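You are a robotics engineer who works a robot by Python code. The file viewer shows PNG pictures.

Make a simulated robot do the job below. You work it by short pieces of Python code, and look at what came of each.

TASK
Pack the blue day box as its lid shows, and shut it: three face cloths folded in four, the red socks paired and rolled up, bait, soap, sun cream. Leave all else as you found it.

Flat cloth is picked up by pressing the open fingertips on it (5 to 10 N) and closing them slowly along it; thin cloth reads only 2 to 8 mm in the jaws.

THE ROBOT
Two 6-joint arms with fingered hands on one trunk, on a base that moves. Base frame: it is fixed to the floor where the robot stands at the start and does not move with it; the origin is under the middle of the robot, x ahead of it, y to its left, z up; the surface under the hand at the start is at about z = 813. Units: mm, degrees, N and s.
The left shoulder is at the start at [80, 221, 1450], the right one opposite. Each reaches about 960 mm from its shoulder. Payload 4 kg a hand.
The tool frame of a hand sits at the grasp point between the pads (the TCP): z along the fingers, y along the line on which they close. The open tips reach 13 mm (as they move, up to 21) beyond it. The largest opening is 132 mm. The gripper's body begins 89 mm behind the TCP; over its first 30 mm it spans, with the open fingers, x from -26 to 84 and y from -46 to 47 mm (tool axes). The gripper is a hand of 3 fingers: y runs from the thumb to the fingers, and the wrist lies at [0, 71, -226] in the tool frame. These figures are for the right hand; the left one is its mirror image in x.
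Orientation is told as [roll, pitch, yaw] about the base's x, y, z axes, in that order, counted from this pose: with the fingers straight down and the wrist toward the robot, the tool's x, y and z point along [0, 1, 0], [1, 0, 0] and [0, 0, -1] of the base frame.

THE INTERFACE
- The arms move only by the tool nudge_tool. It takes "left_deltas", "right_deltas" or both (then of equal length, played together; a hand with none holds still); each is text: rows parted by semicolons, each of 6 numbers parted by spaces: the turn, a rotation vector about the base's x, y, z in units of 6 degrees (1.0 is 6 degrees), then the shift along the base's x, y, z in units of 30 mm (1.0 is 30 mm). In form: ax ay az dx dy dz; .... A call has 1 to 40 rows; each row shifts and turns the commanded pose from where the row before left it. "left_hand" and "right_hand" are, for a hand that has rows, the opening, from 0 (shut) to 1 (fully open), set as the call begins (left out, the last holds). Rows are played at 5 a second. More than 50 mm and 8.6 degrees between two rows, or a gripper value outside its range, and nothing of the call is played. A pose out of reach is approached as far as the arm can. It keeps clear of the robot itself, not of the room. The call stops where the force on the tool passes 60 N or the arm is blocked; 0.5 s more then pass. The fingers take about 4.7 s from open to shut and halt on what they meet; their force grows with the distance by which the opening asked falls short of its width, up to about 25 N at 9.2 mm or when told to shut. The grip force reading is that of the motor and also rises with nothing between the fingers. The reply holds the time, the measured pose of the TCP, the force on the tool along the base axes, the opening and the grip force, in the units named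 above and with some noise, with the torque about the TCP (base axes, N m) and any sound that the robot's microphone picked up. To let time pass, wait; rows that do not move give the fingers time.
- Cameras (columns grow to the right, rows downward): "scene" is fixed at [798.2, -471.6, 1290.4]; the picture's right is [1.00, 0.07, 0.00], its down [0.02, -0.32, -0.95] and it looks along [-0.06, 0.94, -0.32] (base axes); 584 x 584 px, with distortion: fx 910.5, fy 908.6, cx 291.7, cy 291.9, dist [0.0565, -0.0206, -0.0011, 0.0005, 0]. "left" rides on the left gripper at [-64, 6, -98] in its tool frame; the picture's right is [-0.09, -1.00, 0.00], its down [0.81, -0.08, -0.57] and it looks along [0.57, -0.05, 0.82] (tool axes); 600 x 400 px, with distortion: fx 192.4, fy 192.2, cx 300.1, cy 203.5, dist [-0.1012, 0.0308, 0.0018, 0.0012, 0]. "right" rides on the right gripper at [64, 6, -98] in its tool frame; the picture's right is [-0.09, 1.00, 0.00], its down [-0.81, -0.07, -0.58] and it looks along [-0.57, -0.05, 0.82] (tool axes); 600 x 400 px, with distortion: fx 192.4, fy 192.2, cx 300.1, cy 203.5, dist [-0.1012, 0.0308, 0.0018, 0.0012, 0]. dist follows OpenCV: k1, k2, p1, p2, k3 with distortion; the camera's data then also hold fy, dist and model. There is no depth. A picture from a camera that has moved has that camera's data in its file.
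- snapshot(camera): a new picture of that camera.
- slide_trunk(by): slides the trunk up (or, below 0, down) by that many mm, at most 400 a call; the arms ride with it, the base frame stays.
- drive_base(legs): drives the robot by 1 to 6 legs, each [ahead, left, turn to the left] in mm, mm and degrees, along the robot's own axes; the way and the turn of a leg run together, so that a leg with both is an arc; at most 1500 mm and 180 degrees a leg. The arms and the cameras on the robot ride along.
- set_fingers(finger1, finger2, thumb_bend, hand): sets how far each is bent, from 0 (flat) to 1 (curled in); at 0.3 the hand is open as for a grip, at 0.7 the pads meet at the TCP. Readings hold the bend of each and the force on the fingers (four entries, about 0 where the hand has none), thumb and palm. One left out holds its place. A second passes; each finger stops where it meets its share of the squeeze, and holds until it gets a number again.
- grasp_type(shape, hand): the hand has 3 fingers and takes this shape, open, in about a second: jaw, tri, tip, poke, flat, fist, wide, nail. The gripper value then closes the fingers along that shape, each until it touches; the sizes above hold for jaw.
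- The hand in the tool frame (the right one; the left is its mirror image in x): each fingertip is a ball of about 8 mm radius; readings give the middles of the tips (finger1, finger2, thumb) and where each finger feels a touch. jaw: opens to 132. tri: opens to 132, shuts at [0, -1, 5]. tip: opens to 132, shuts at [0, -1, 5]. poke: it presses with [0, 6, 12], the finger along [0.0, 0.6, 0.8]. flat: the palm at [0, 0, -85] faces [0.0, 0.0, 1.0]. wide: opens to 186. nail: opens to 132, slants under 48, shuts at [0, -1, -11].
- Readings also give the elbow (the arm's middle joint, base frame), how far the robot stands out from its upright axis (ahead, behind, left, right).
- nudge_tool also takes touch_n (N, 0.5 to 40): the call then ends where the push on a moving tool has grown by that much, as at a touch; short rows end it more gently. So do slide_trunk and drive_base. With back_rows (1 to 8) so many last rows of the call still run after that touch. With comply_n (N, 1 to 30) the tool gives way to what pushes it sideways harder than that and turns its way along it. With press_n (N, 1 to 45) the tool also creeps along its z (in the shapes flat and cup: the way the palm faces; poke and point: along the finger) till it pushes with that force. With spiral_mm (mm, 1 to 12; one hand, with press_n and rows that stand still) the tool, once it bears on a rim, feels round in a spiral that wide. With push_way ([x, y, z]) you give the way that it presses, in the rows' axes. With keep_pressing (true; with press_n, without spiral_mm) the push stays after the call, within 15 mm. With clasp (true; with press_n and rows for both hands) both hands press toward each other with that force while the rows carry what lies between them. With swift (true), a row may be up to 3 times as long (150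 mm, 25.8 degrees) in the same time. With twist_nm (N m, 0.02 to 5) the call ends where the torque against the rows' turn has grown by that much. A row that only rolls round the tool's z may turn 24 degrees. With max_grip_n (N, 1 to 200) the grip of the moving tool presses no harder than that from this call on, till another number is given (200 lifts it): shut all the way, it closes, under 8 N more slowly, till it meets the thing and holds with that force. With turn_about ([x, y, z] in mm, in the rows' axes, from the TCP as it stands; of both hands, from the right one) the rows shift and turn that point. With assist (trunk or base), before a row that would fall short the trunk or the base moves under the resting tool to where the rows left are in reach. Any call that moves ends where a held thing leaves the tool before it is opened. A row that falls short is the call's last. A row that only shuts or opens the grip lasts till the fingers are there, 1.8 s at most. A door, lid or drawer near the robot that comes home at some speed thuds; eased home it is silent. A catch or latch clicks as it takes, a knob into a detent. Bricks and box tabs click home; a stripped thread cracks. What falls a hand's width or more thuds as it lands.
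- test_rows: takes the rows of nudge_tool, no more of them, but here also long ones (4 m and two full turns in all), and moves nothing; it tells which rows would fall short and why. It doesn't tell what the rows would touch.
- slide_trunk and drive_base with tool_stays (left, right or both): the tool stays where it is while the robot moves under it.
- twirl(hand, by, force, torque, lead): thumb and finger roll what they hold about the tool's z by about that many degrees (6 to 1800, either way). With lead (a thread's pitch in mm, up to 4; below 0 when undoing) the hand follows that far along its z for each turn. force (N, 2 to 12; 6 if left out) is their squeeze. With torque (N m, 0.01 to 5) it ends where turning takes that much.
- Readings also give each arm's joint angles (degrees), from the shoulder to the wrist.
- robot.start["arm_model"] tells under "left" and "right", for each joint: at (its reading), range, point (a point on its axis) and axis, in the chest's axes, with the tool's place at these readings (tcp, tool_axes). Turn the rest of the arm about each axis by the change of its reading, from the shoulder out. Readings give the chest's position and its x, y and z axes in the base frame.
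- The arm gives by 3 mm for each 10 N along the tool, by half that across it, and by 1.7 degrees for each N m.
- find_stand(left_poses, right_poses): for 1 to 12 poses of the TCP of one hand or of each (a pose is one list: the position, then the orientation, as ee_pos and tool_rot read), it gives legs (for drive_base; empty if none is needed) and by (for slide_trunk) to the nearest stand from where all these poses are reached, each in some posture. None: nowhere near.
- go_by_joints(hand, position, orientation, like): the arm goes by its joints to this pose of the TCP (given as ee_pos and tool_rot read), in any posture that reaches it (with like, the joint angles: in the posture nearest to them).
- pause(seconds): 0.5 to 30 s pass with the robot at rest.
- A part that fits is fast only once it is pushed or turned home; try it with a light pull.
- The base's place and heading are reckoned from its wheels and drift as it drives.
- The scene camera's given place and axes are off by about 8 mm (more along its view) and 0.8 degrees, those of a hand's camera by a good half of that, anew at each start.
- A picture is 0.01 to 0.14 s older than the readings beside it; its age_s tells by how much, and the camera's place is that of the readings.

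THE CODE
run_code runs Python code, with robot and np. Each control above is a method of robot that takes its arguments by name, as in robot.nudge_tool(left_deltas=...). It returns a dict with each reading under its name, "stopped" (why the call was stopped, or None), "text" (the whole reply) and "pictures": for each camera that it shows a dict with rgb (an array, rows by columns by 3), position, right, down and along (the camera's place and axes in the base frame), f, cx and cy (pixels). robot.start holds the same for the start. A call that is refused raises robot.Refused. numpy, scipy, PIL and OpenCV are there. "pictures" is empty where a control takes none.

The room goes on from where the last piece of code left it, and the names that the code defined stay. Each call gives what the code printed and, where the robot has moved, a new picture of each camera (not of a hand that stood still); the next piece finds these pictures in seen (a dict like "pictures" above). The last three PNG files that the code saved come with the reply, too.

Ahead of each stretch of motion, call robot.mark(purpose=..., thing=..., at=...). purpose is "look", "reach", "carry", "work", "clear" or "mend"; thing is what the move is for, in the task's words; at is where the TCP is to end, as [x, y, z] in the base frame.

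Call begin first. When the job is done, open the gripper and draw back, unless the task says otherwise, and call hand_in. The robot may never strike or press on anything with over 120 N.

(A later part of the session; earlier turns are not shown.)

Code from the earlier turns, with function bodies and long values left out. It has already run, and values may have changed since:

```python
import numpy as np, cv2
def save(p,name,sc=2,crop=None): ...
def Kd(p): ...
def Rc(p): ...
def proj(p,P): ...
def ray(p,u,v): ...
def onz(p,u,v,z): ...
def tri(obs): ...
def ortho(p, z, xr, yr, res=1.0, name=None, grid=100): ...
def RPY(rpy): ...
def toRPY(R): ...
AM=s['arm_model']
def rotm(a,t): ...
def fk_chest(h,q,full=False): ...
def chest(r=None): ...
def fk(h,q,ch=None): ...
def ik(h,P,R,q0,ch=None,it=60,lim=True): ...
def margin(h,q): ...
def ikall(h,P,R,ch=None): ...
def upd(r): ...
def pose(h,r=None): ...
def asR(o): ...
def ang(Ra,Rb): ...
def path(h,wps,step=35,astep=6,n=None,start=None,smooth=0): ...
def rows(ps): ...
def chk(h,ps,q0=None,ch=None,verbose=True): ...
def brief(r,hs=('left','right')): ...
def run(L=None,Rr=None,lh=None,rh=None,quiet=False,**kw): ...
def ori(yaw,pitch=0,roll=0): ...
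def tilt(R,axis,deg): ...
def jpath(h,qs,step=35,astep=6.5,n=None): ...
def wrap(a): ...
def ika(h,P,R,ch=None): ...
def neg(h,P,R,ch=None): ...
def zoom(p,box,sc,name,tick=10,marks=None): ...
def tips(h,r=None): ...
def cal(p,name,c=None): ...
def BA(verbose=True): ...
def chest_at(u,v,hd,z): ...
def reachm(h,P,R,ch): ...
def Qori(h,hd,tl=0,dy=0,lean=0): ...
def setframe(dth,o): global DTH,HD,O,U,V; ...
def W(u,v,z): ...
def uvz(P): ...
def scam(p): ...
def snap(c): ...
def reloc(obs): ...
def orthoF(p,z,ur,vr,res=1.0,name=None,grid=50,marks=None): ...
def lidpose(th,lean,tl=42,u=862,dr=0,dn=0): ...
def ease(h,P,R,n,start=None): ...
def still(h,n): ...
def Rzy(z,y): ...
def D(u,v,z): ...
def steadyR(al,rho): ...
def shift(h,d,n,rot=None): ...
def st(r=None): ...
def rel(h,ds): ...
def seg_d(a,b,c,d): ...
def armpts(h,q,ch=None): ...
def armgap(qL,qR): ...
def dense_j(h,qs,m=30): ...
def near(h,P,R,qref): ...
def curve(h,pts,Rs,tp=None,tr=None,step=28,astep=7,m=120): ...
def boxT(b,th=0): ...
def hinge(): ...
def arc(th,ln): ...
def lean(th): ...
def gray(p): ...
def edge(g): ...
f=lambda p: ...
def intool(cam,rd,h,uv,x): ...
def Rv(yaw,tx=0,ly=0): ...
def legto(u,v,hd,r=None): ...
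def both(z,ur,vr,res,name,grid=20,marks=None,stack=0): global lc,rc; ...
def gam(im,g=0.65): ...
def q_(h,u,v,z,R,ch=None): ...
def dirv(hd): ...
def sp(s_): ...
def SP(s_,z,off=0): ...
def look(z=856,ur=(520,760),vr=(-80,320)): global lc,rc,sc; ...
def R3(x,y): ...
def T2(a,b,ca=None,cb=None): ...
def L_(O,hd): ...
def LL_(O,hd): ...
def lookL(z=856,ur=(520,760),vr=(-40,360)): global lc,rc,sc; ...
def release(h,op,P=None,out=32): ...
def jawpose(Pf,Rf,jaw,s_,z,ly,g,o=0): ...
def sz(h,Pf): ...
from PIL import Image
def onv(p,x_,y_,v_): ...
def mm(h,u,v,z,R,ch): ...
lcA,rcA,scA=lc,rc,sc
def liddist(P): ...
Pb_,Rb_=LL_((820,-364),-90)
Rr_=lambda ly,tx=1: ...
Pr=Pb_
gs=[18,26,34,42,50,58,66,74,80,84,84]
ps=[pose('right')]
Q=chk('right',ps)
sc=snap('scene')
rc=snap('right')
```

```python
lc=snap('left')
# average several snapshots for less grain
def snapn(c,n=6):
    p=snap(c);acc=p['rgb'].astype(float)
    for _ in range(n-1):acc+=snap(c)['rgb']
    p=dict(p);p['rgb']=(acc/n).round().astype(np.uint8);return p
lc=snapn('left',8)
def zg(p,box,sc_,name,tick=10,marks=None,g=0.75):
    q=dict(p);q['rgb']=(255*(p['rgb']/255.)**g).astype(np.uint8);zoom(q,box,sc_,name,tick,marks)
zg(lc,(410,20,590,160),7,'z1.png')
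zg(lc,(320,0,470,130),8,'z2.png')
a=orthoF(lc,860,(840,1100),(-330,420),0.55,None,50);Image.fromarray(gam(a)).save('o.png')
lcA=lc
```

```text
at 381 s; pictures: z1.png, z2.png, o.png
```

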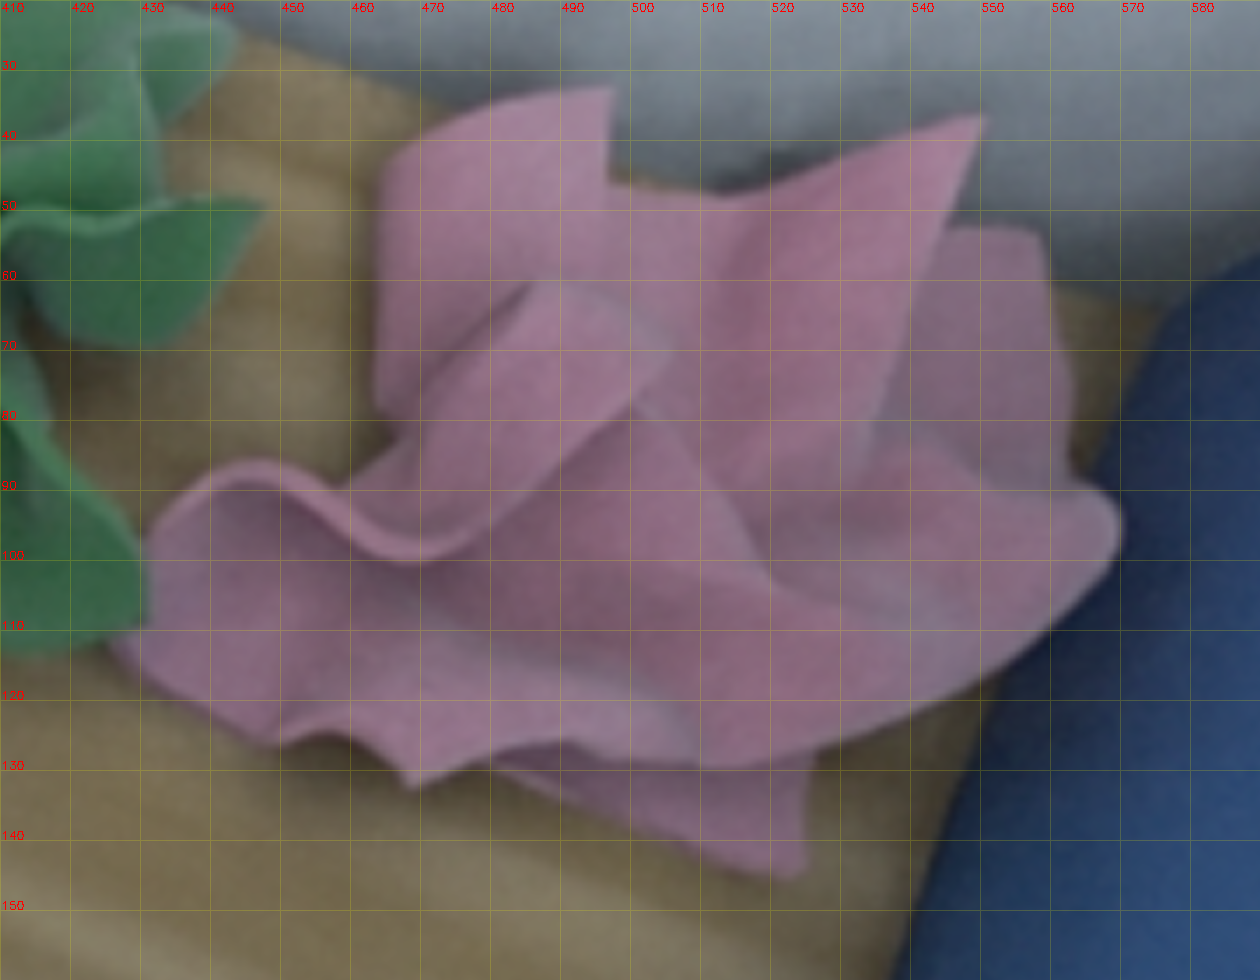

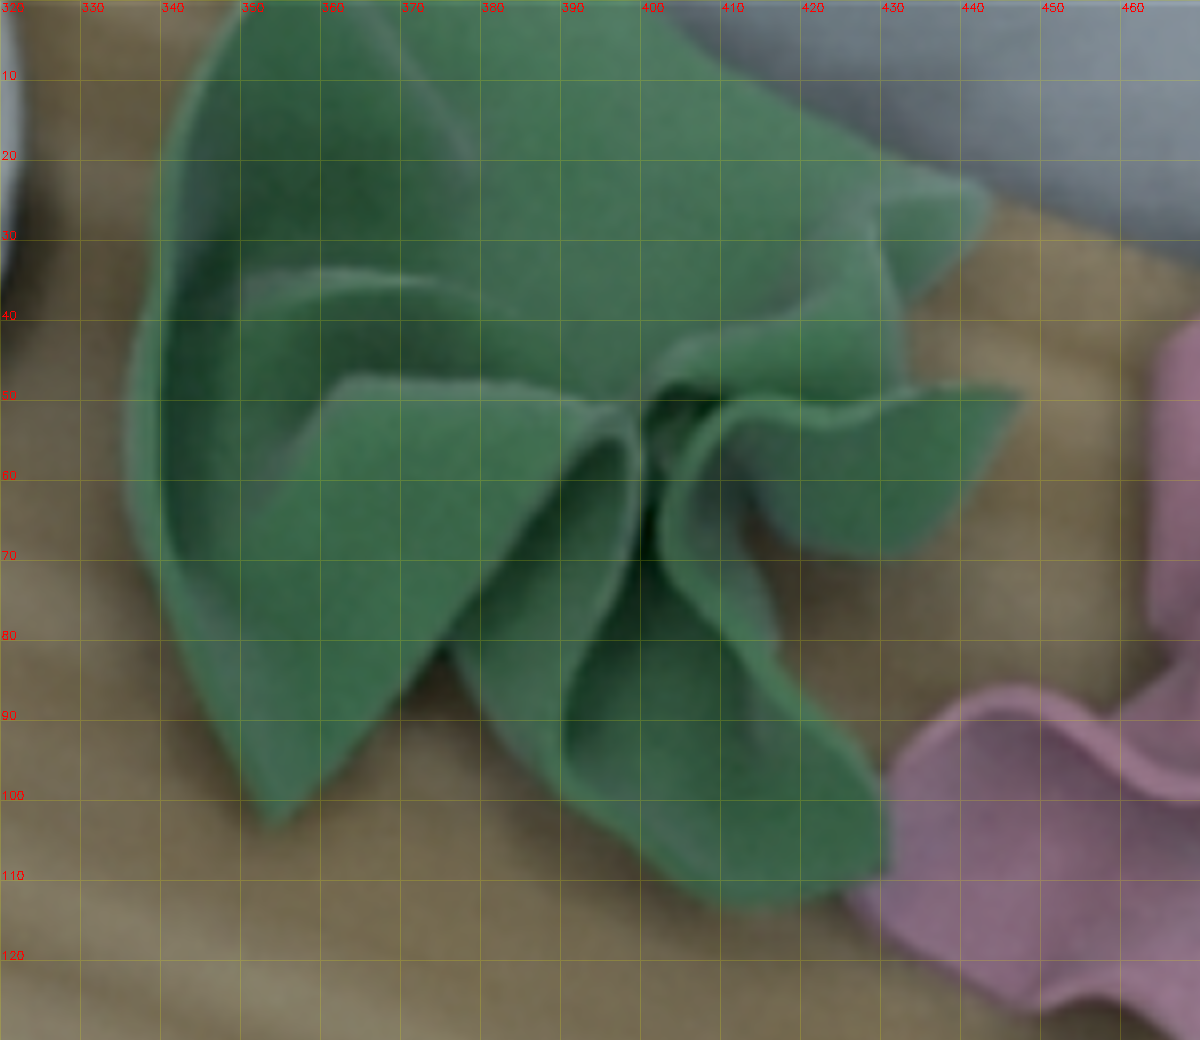

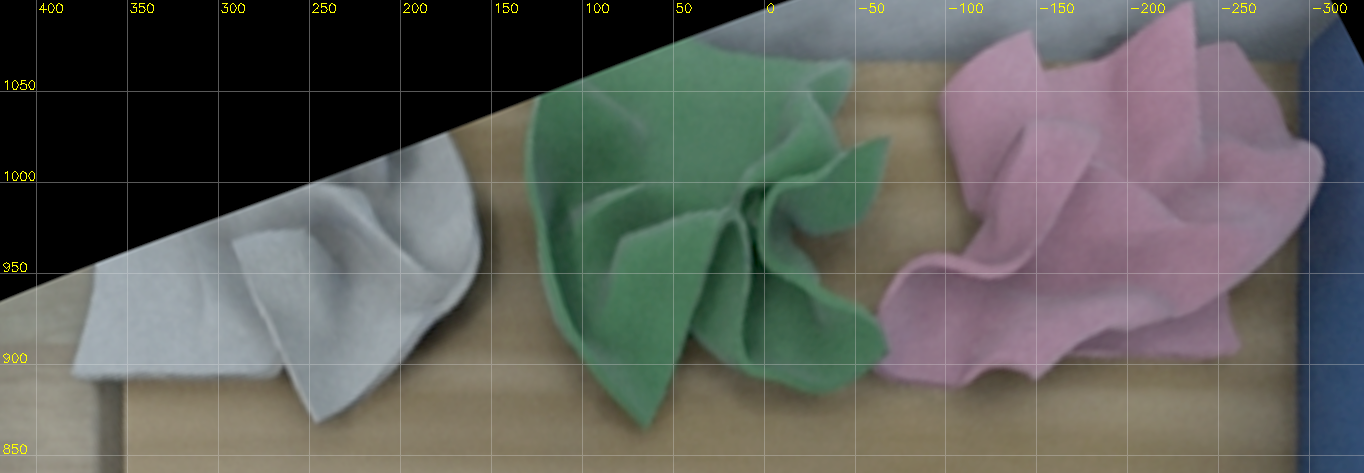

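```python
print(AM['left']['range'],AM['right']['range'])
yws=[90,110,120,130,140,150,160,170,180,190,200,210,220]
def mm2(h,u,v,z,R,ch=None):
    o=ika(h,W(u,v,z),R,ch)
    if not o:return '   --   '
    return '%4d/%-3d'%(margin(h,o[1]),max(margin(h,o[0]),-99))
print(' '*22,''.join('%6d  '%y_ for y_ in yws))
for h_,sg_,pl in(('left',1,[(905,-80,867),(880,65,867),(900,360,867),(700,60,867),(700,60,1130),(850,60,990)]),('right',-1,[(920,-240,867),(900,-50,867),(885,245,867),(700,-190,867),(700,-190,1130),(850,-190,990)])):
    for p_ in pl:
        print(h_.ljust(6),str(p_).ljust(17),''.join(mm2(h_,*p_,Rv(sg_*y_)) for y_ in yws))
a=orthoF(rcA,853,(850,960),(-320,100),0.35,None,20);Image.fromarray(gam(a)).save('o.png')
```

```text
[[-107.0, 107.0], [-66.0, 124.0], [0.0, 0.0], [2.0, 147.0], [-164.0, 164.0], [-115.0, 115.0], [-172.0, 172.0]] [[-107.0, 107.0], [-66.0, 124.0], [0.0, 0.0], [2.0, 147.0], [-164.0, 164.0], [-115.0, 115.0], [-172.0, 172.0]]
                           90     110     120     130     140     150     160     170     180     190     200     210     220  
left   (905, -80, 867)     20/20   38/22   43/18   38/12   25/4    10/-4   -5/-14   5/-7   21/2    35/10   44/16   39/21   33/24 
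left   (880, 65, 867)      30/24   40/23   45/20   50/17   39/12   26/5    12/-2   -1/-11   0/-10  14/-1   28/6    40/12   50/17 
left   (900, 360, 867)      --      --      --      --     23/23   33/23   38/19   40/13   26/5    11/-3   -4/-13   5/-7   20/2  
left   (700, 60, 867)      19/19   32/21   38/19   44/14   33/9    21/2     7/-5   -6/-14   4/-7   18/0    31/8    42/13   40/18 
left   (700, 60, 1130)    -11/-11  -2/-2    1/1     4/4     7/7     7/0     0/-7   -7/-15  -1/-8    6/-1    8/6     5/5     2/2  
left   (850, 60, 990)      11/11   22/21   27/17   32/13   27/7    17/1     6/-5   -4/-13   0/-11  10/-3   20/3    30/9    30/14 
right  (920, -240, 867)    33/24   43/23   48/20   48/16   37/11   24/4    10/-4   -4/-13   3/-8   18/0    31/8    43/14   51/19 
right  (900, -50, 867)     31/25   43/19   42/14   29/7    14/-1    0/-11   0/-10  16/0    30/7    43/14   42/19   37/23   30/25 
right  (885, 245, 867)      --      --      --      --      --      --      --      --      --      --      --      --      --   
right  (700, -190, 867)    26/23   38/18   44/14   33/9    20/2     7/-6   -7/-15   5/-7   19/1    31/8    43/14   39/18   33/21 
right  (700, -190, 1130)   -6/-6    1/1     4/4     7/7     7/0     0/-7   -7/-15   0/-8    6/0     7/7     4/4     1/1    -2/-2 
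right  (850, -190, 990)    14/14   25/18   30/14   29/9    20/3     9/-3   -1/-11  -3/-12   7/-5   18/1    28/8    30/13   26/18
at 381 s; pictures: o.png
```

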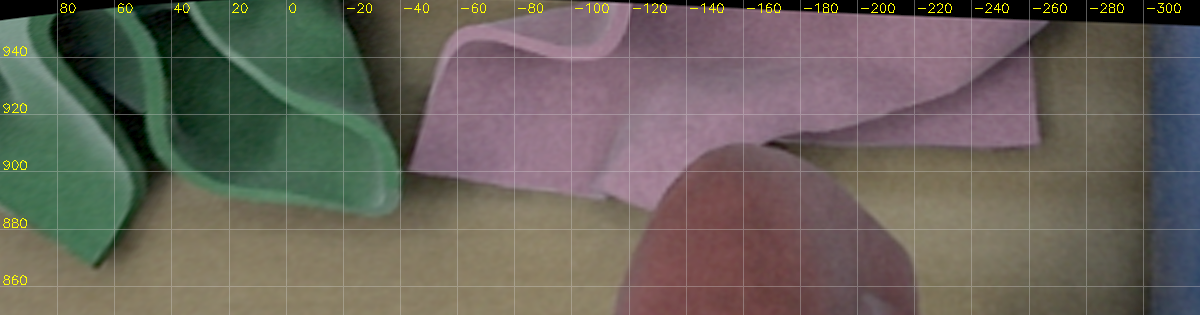

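```python
endR=W(835,-385,1015)
robot.mark(purpose='clear',thing='red socks (rolled pair)',at=endR.tolist())
pr=curve('right',[W(820,-424,925),W(822,-420,970),endR],[Rv(-91,3,12),Rv(-98,14,8)],step=15,astep=5)
pl=path('left',[(W(790,20,1010),Rv(105,-24))],n=len(pr)-1)
QR=chk('right',pr);QL=chk('left',pl);print([round(liddist(armpts('right',q)['wr'])) for q in QR])
r=run(pl,pr,lh=0.22,rh=0.45,max_grip_n=200);st()
sc=snapn('scene',3);rc=snapn('right',3);lc=snapn('left',3)
zg(rc,(150,20,450,240),4,'z1.png',tick=20)
Image.fromarray(gam(lc['rgb'])).resize((1200,800),Image.LANCZOS).save('l.png')
lcB=lc
```

```text
right n 9 err 0.0 margin 4.9 maxdj 3.3 end q [  15.7   14.2    0.   103.3   34.  -103.7   94. ]
left n 9 err 0.0 margin 9.0 maxdj 3.2 end q [-12.    2.6   0.  113.7  28.1 -79.9 109.1]
[126, 127, 131, 136, 141, 145, 151, 160, 169, 179]
t 383.3 stopped: None
left pos [523.4, 588.2, 1009.7] rot [-24.0, 0.2, 152.1] F [-0.3, 0.8, 3.0] gap 29.0 grip 0.0 q [-12.2, 1.9, 0.0, 114.7, 28.2, -79.9, 109.3]
right pos [850.8, 346.3, 1015.5] rot [14.0, -8.1, -52.7] F [0.3, 0.2, -0.4] gap 59.0 grip 0.0 q [15.8, 13.7, 0.0, 104.6, 33.8, -104.3, 94.2]
  left uvz [ 790.    19.4 1009.7] F uvz [-0.8  0.3  1. ] ff [0.0, 0.0, 0.1, 0.0, 0.1, 0.1] tips [[-12.1, 22.4, 4.6], [11.7, 21.4, 4.5], [-0.1, -23.3, 3.5]]
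  right uvz [ 834.7 -385.2 1015.5] F uvz [ 0.5  0.9 -1.2] ff [0.0, 0.0, 0.1, 0.1, 0.1, 0.1] tips [[12.4, 37.6, 4.7], [-12.0, 36.9, 5.8], [0.1, -38.8, 4.2]]
at 383 s; pictures: scene, right, left, z1.png, l.png
```

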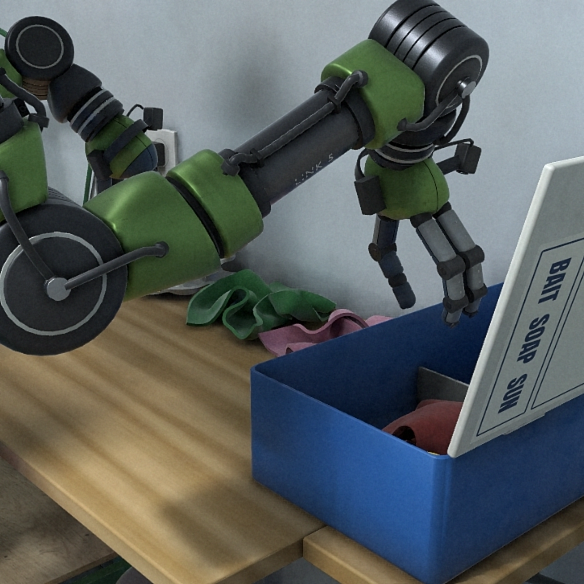

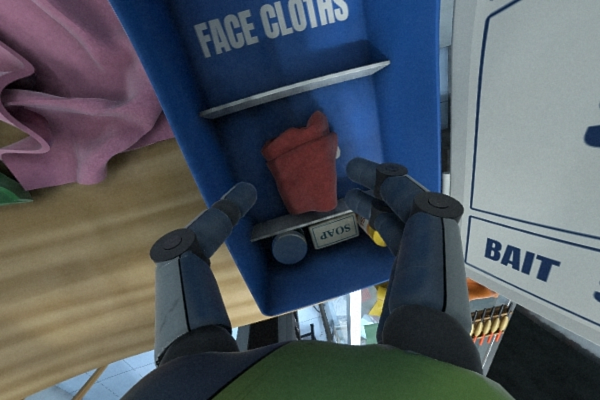

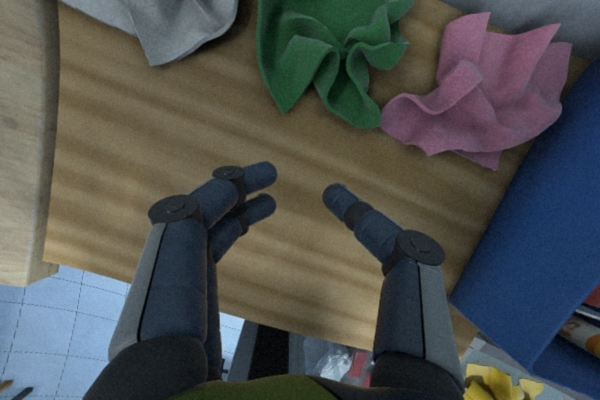

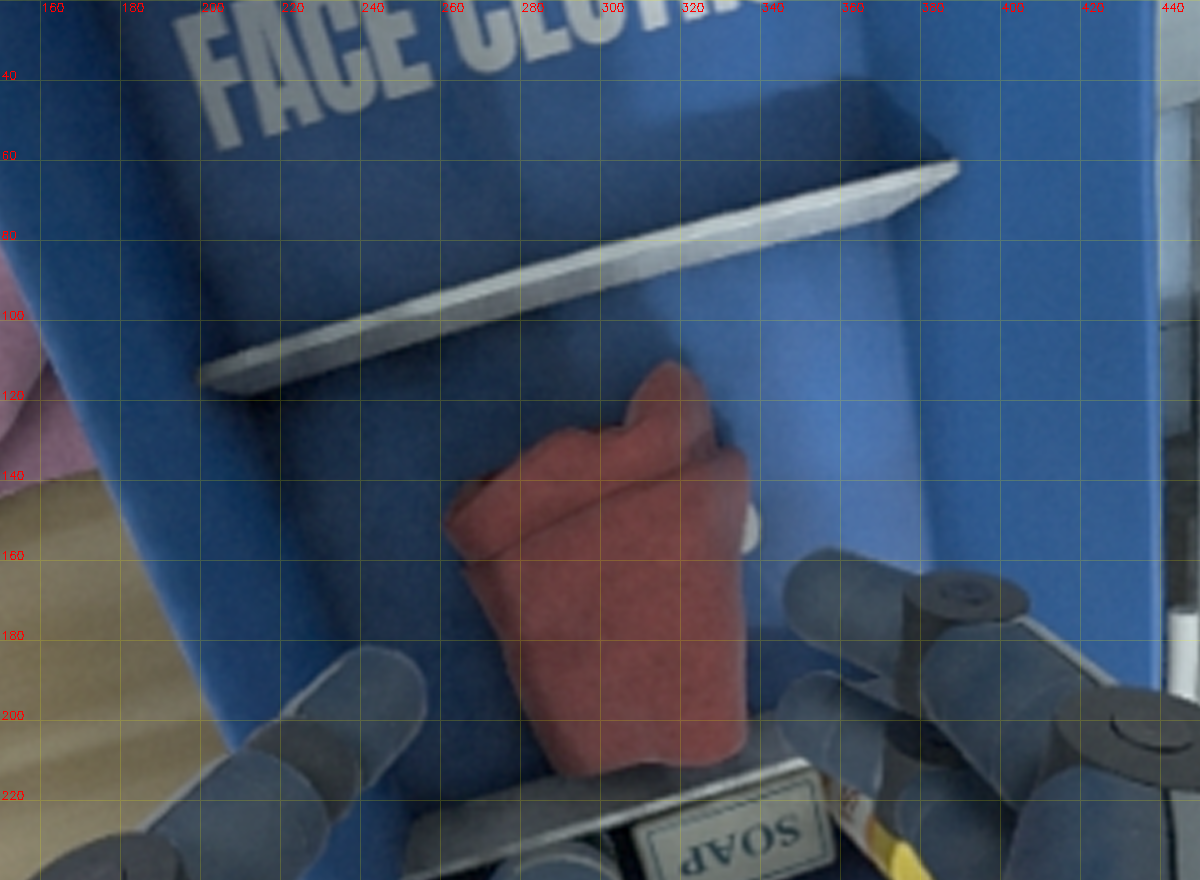

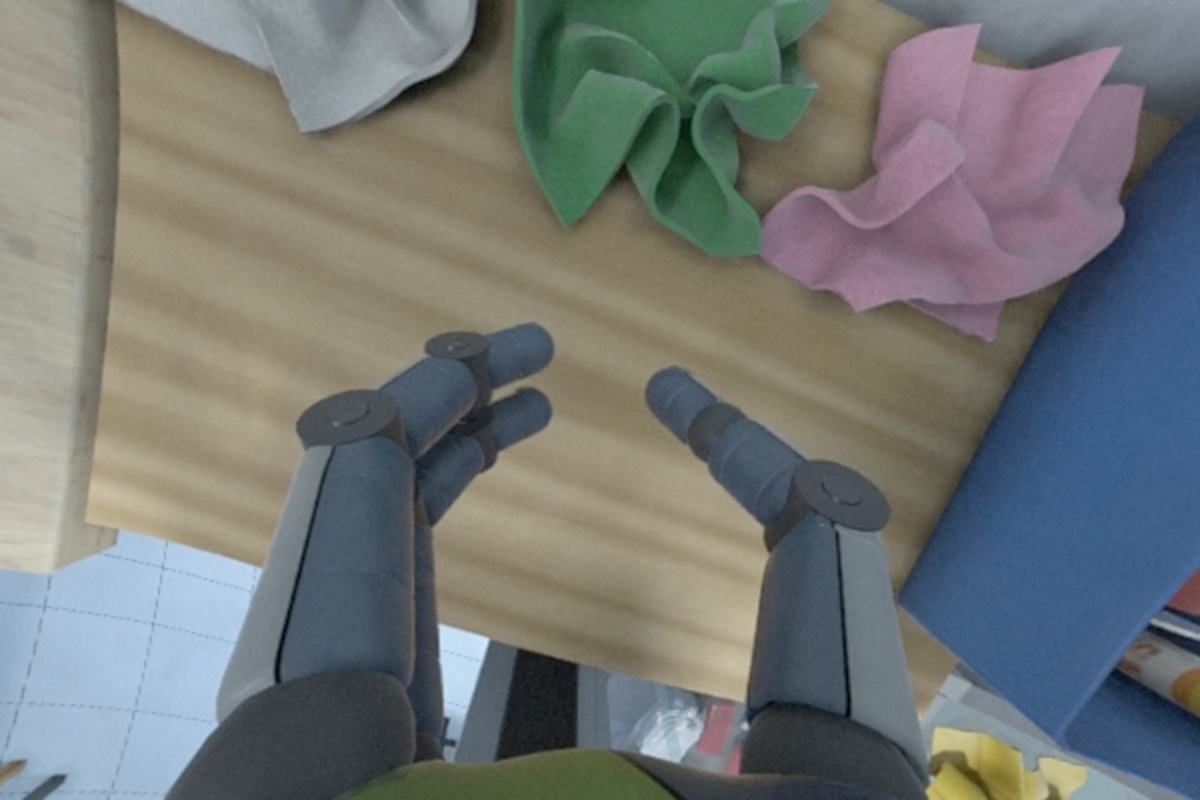

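```python
endR=W(892,-228,935);endL=W(885,-62,935)
pr=curve('right',[W(855,-320,1012),W(875,-250,995),endR],[Rv(-100,16,2),Rv(-100,12,-3)],step=22,astep=5)
pl=curve('left',[W(850,-30,985),endL],[Rv(112,-12,-3)],step=22);pl=path('left',pl[1:],n=len(pr)-1)
QR=chk('right',pr);QL=chk('left',pl);print([round(armgap(a,b)) for a,b in zip(QL,QR)])
ext=lambda ps_,P,R:ps_+[(P,R)]
t_=robot.test_rows(left_deltas=rows(ext(pl,W(920,-75,867),Rv(112,0,0))),right_deltas=rows(ext(pr,W(925,-236,867),Rv(-100,0,0))));print(t_['text'])
```

```text
right n 10 err 0.0 margin 11.1 maxdj 4.3 end q [  1.2  18.3   0.   82.1  39.9 -81.   97.9]
left n 10 err 0.0 margin 33.2 maxdj 4.3 end q [-17.3  21.5   0.   77.3  30.5 -66.  117. ]
[380, 352, 324, 297, 270, 243, 217, 196, 182, 172, 165]
every row is in reach
left fingertips at the last pose, as now bent (base frame): [[664.0, 639.0, 862.0], [655.0, 617.0, 862.0], [702.0, 612.0, 863.0]]
right fingertips at the last pose, as now bent (base frame): [[834.0, 492.0, 862.0], [815.0, 478.0, 861.0], [778.0, 545.0, 863.0]]
at 383 s; pictures: scene
```

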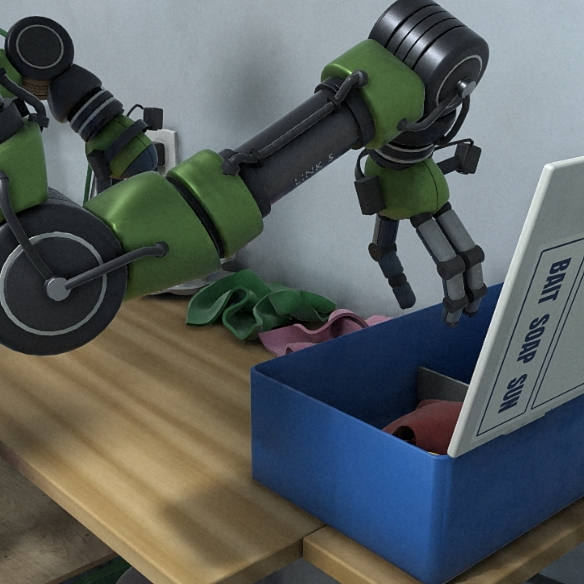

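```python
robot.mark(purpose='reach',thing='pink face cloth',at=W(925,-236,867).tolist())
r=run(pl,pr,lh=0.22,rh=0.22);st()
sc=snapn('scene',2);rc=snapn('right',3);lc=snapn('left',3)
zg(lc,(120,0,560,260),3,'z1.png',tick=20)
zg(rc,(40,0,480,260),3,'z2.png',tick=20)
a=orthoF(lc,852,(860,1010),(-310,0),0.3,None,20);b=orthoF(rc,852,(860,1010),(-310,0),0.3,None,20);Image.fromarray(gam(np.concatenate([a,b],0))).save('o.png')
```

```text
t 386.0 stopped: None
left pos [647.1, 602.9, 934.8] rot [-12.1, 2.5, 158.6] F [0.0, 0.8, 3.0] gap 29.0 grip 0.1 q [-17.6, 20.8, 0.0, 78.9, 29.7, -66.7, 117.7]
right pos [774.0, 494.9, 934.6] rot [12.1, 3.1, -52.2] F [-0.5, -0.1, -0.3] gap 29.2 grip 0.1 q [1.4, 17.4, 0.0, 83.8, 40.1, -81.3, 98.2]
  left uvz [884.8 -61.4 934.8] F uvz [-0.6  0.1  1. ] ff [0.0, 0.0, 0.0, 0.1, 0.0, 0.0] tips [[-12.1, 22.4, 4.6], [11.7, 21.4, 4.5], [-0.1, -23.3, 3.5]]
  right uvz [ 891.7 -227.9  934.6] F uvz [-0.2  1.3 -1.1] ff [0.0, 0.1, 0.1, 0.0, 0.0, 0.0] tips [[12.2, 23.2, 4.6], [-11.5, 22.4, 5.0], [0.2, -23.9, 4.5]]
at 386 s; pictures: scene, right, left, z1.png, z2.png, o.png
```

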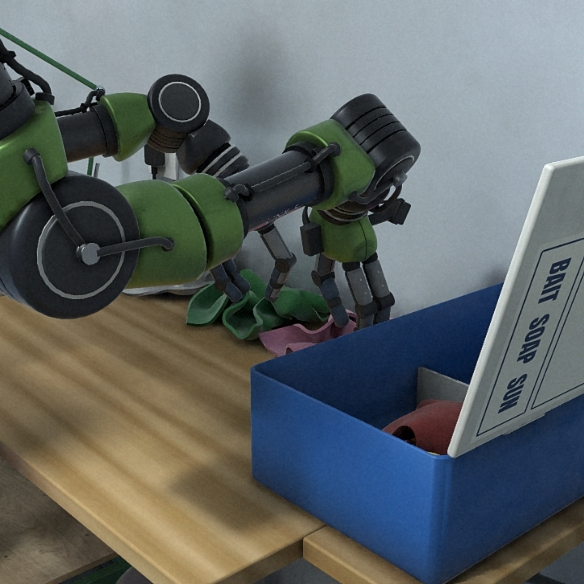

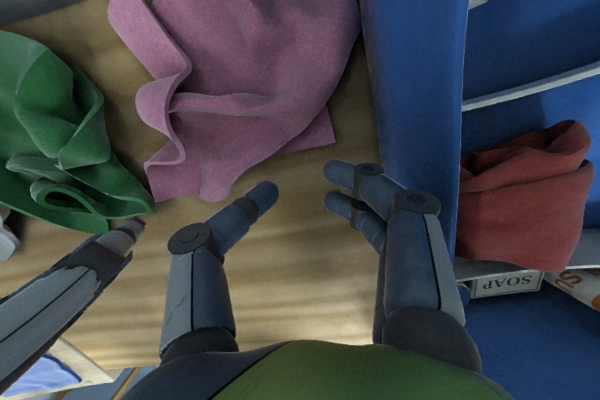

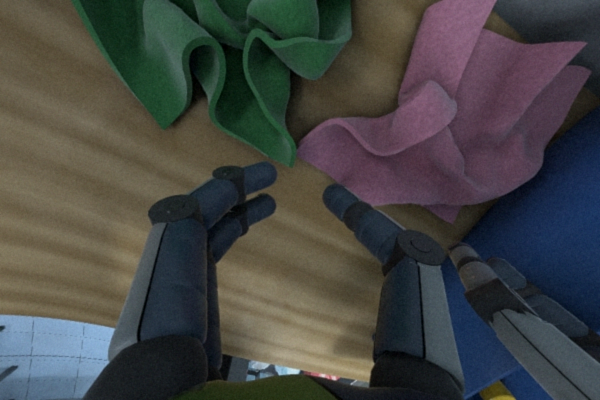

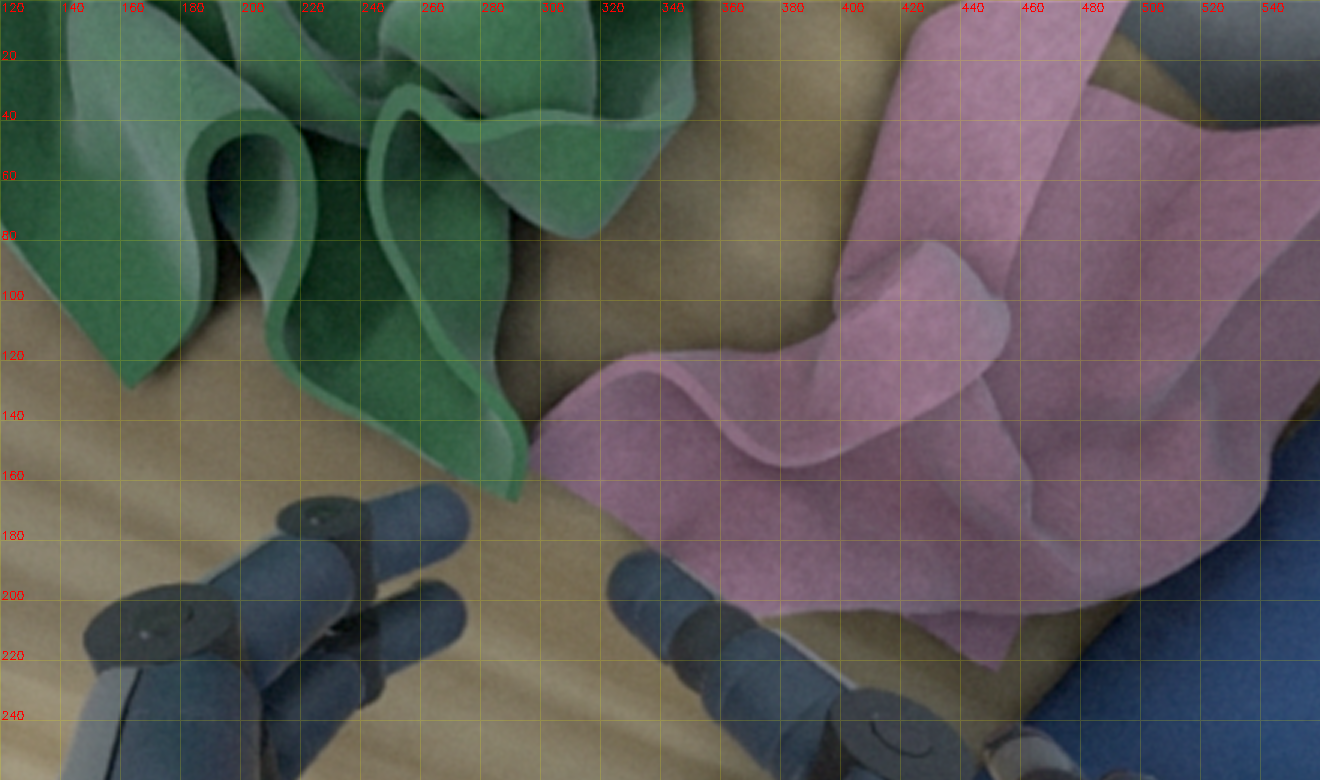

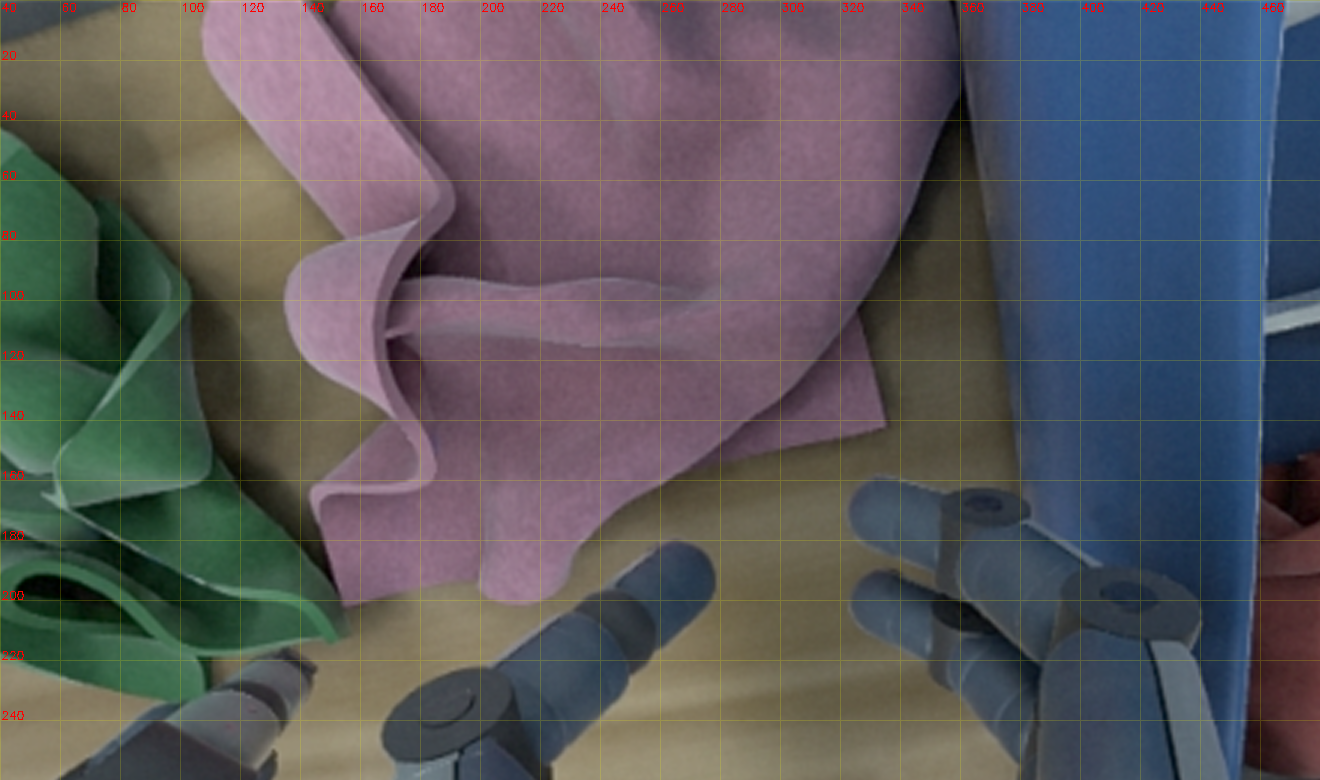

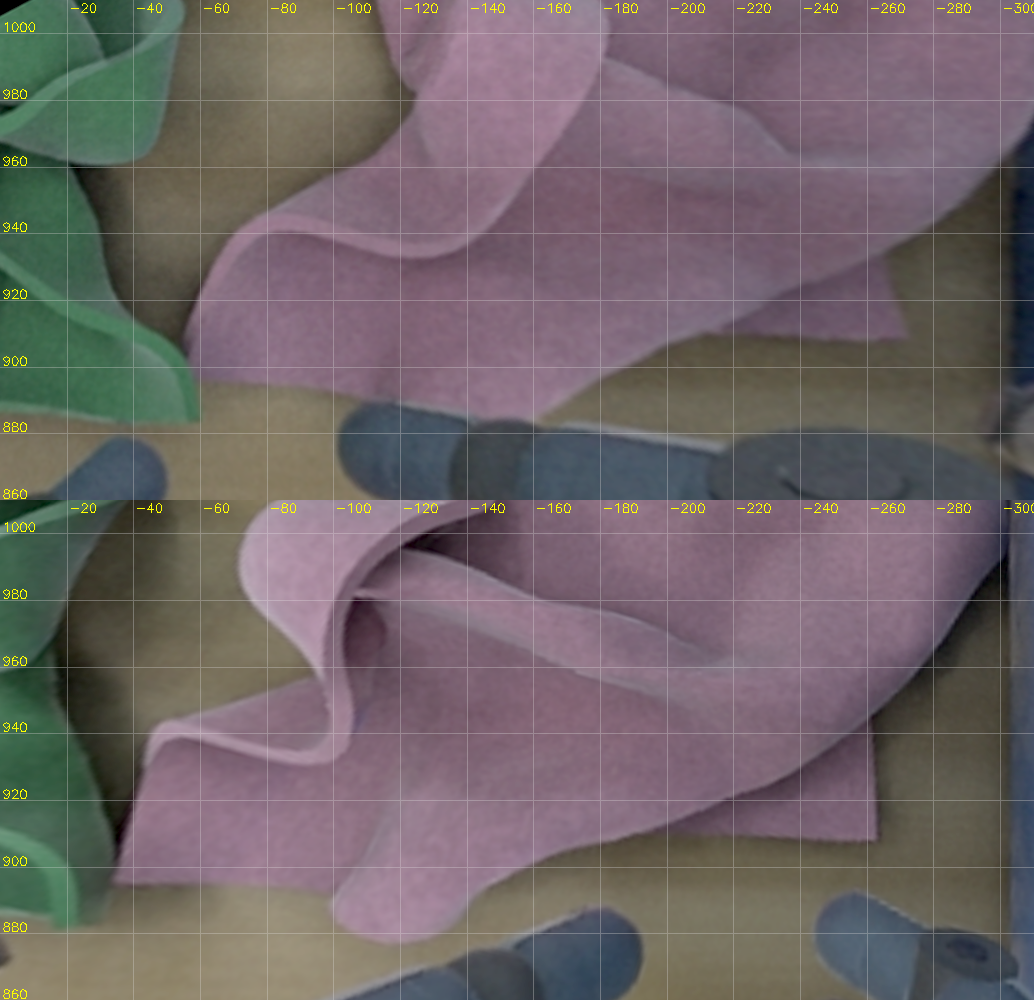

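```python
def TT(a,b,ca=None,cb=None):
    X,e=tri([(ca or lc,*a),(cb or rc,*b)]);return uvz(X).round(0).tolist(),e
print('pink R corner',TT((452,223),(335,142)))
print('green R corner',TT((291,166),(152,214)))
print('green L corner',TT((163.5,129),(106,233.5)),TT((163.5,129),(353.5*1,103),lc,lcA))
print('pink L corner',uvz(onz(rc,154.5,202,852)),uvz(onz(rc,154.5,202,860)),uvz(onz(rc,154.5,202,868)),TT((173.5,66.5),(154.5,202),rcA,rc))
print('wall edge1',TT((335,121),(146,164)),'wall edge2',TT((383,154),(182,160)))
print('bump',TT((372,205),(214,201)))
```

```text
pink R corner ([910.0, -262.0, 860.0], [0.5, 0.5])
green R corner ([890.0, -56.0, 882.0], [0.6, 0.6])
green L corner ([871.0, 61.0, 861.0], [2.1, 2.1]) ([867.0, 65.0, 855.0], [0.7, 0.7])
pink L corner [895.6 -34.2 852. ] [897.1 -42.9 860. ] [898.5 -51.6 868. ] ([898.0, -50.0, 866.0], [0.5, 0.5])
wall edge1 ([940.0, -73.0, 874.0], [0.5, 0.5]) wall edge2 ([933.0, -121.0, 883.0], [0.9, 0.9])
bump ([889.0, -138.0, 886.0], [1.7, 1.7])
at 386 s; pictures: none, as the robot has not moved
```

```python
def pinch(hs,pn=8,n1=3,n2=8,adv=0):
    """press then close; hs: 'left','right' or 'both'"""
    hl=hs in('left','both');hr=hs in('right','both')
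    r=run(still('left',n1) if hl else None,still('right',n1) if hr else None,press_n=pn,quiet=True)
    print('pressed',[(h_,uvz(pose(h_)[0]).round(1).tolist()) for h_,f_ in(('left',hl),('right',hr)) if f_],r['stopped'])
    mk_=lambda h_:shift(h_,pose(h_)[1][:,1]*adv*np.array([1,1,0]),n2)
    r=run(mk_('left') if hl else None,mk_('right') if hr else None,lh=0.0 if hl else None,rh=0.0 if hr else None,press_n=pn)
    st();return r
g=W(916,-80,868)
robot.mark(purpose='reach',thing='pink face cloth',at=g.tolist())
pl=curve('left',[W(903,-86,912),W(914,-90,888),g],[Rv(104,-3,0),Rv(102,0,0)],step=13,astep=4)
chk('left',pl);r=run(pl,None,quiet=True);print(r['stopped']);st()
lc=snapn('left',2);rc=snapn('right',2)
zg(lc,(180,60,460,280),4,'z1.png',tick=20)
zg(rc,(60,100,340,280),4,'z2.png',tick=20)
```

```text
left n 7 err 0.0 margin 27.0 maxdj 8.0 end q [-16.   44.2   0.   29.   41.8 -61.5  97.9]
None
  left uvz [917.1 -80.  868. ] F uvz [ 0.1 -0.   1.8] ff [0.0, 0.0, 0.1, 0.0, 0.0, 0.0] tips [[-12.1, 22.4, 4.6], [11.7, 21.4, 4.5], [0.1, -23.3, 4.4]]
  right uvz [ 891.4 -228.1  934.9] F uvz [-0.2  1.  -1.2] ff [0.0, 0.0, 0.0, 0.0, 0.0, 0.0] tips [[12.2, 23.2, 4.6], [-11.5, 22.4, 5.0], [0.2, -23.9, 4.5]]
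at 388 s; pictures: scene, left, z1.png, z2.png
```

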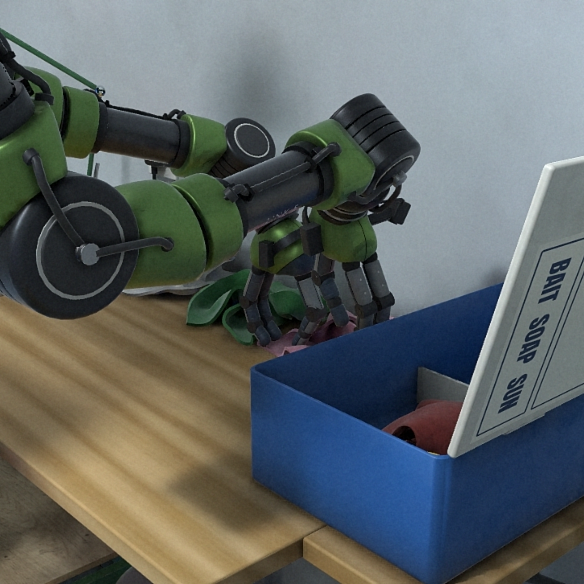

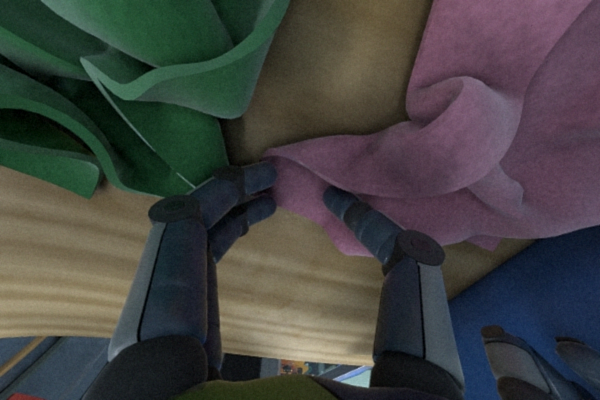

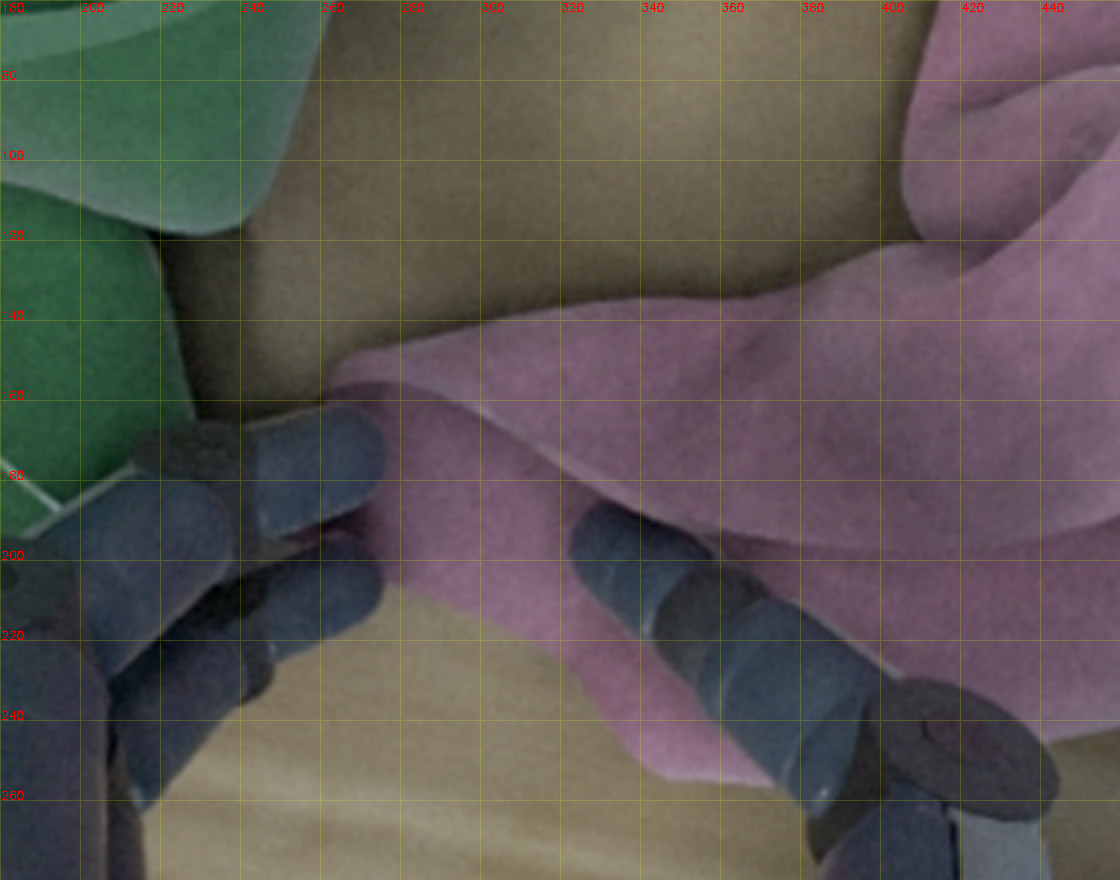

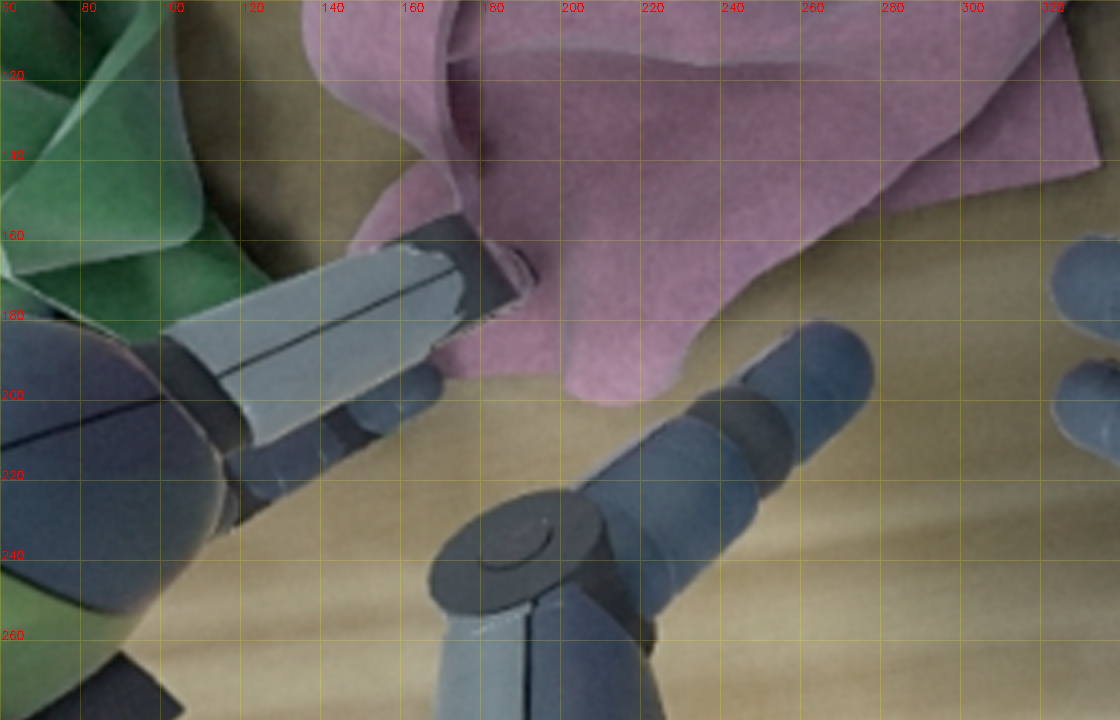

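```python
r=pinch('left',pn=8,n1=3,n2=8)
lc=snapn('left',2);rc=snapn('right',2)
zg(lc,(180,60,460,280),4,'z1.png',tick=20)
```

```text
pressed [('left', [917.3, -80.4, 867.2])] None
t 393.0 stopped: None
left pos [683.3, 614.3, 866.3] rot [-0.2, 0.3, 149.3] F [-1.2, -0.3, 8.8] gap 0.0 grip 25.3 q [-16.0, 43.1, 0.0, 31.1, 41.6, -61.8, 98.4]
  left uvz [917.7 -80.3 866.3] F uvz [-2.3  0.2  6.8] ff [0.0, 0.1, 0.0, 0.0, 0.0, 0.0] tips [[-12.4, 8.5, 4.8], [11.7, -0.1, 3.3], [0.0, -5.3, 1.3]]
  right uvz [ 891.  -228.   935.2] F uvz [ 0.  1. -1.] ff [0.1, 0.0, 0.1, 0.0, 0.0, 0.0] tips [[12.2, 23.2, 4.6], [-11.5, 22.4, 5.0], [0.2, -23.9, 4.5]]
at 393 s; pictures: scene, left, z1.png
```

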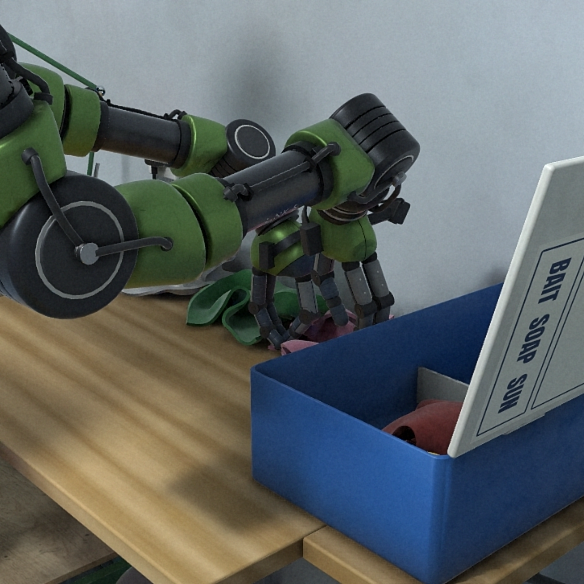

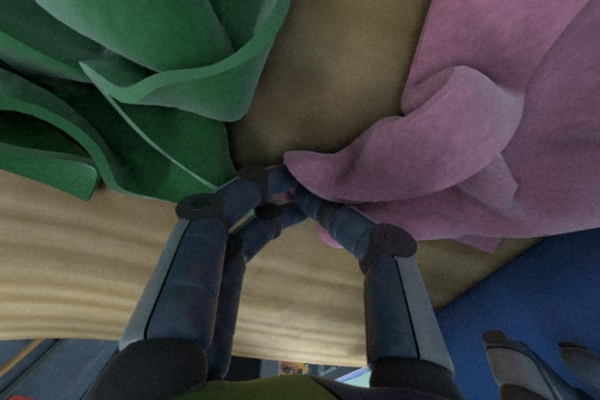

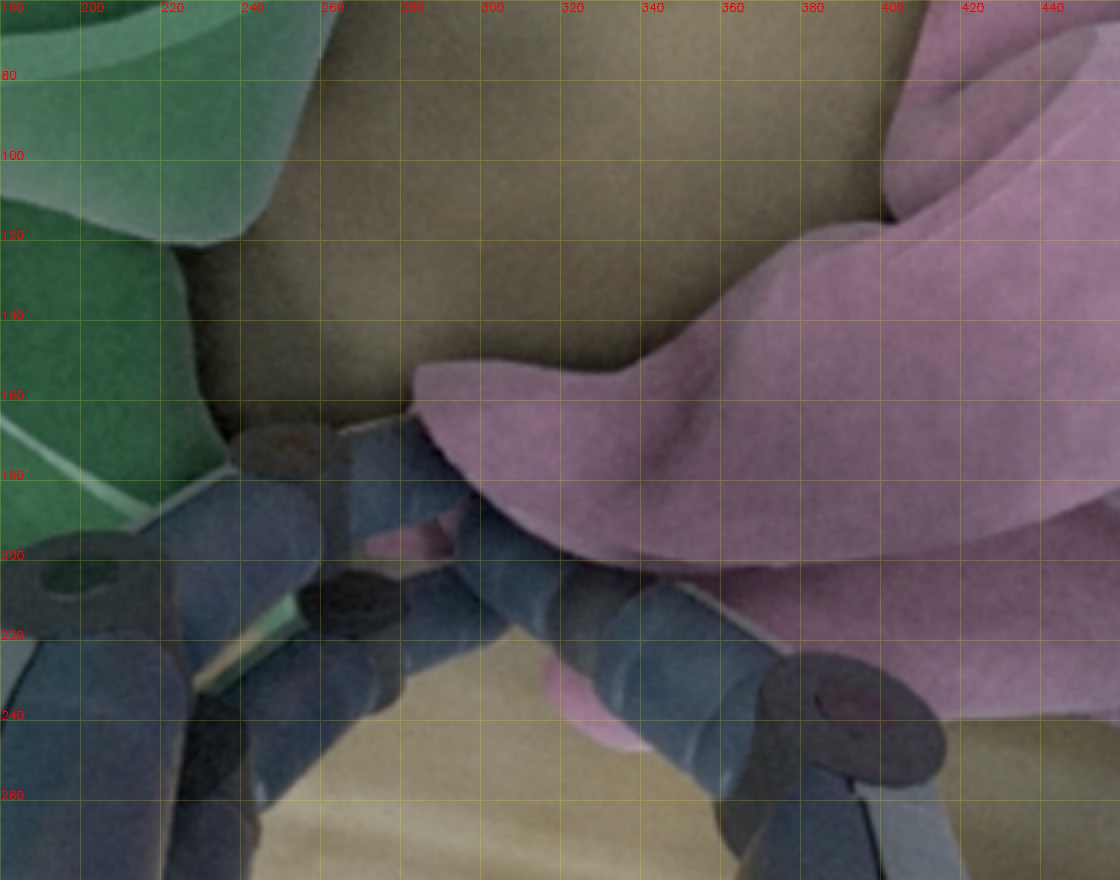

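```python
g=W(880,-75,985)
robot.mark(purpose='work',thing='pink face cloth (flatten)',at=g.tolist())
pl=curve('left',[W(912,-81,905),g],[Rv(108,-10,-6)],step=16,astep=4)
chk('left',pl);r=run(pl,None,quiet=True);print(r['stopped']);st()
lc=snapn('left',2);rc=snapn('right',2);sc=snap('scene')
zg(lc,(180,40,580,300),3,'z1.png',tick=20)
zg(rc,(0,0,400,260),3,'z2.png',tick=20)
zg(sc,(200,180,400,380),5,'z3.png',tick=20)
```

```text
left n 8 err 0.0 margin 23.7 maxdj 13.1 end q [-16.6  22.8   0.   83.3  35.1 -74.5 117.2]
None
  left uvz [878.2 -74.8 982.7] F uvz [-0.5  0.4  0.5] ff [0.1, 0.1, 0.1, 0.0, 0.0, 0.1] tips [[-12.4, 8.5, 4.8], [11.8, -1.1, 3.9], [0.1, -4.7, 1.9]]
  right uvz [ 891.5 -227.9  934.9] F uvz [-0.4  1.2 -1.7] ff [0.1, 0.0, 0.1, 0.1, 0.0, 0.1] tips [[12.2, 23.2, 4.6], [-11.5, 22.4, 5.0], [0.2, -23.9, 4.5]]
at 395 s; pictures: scene, left, z1.png, z2.png, z3.png
```

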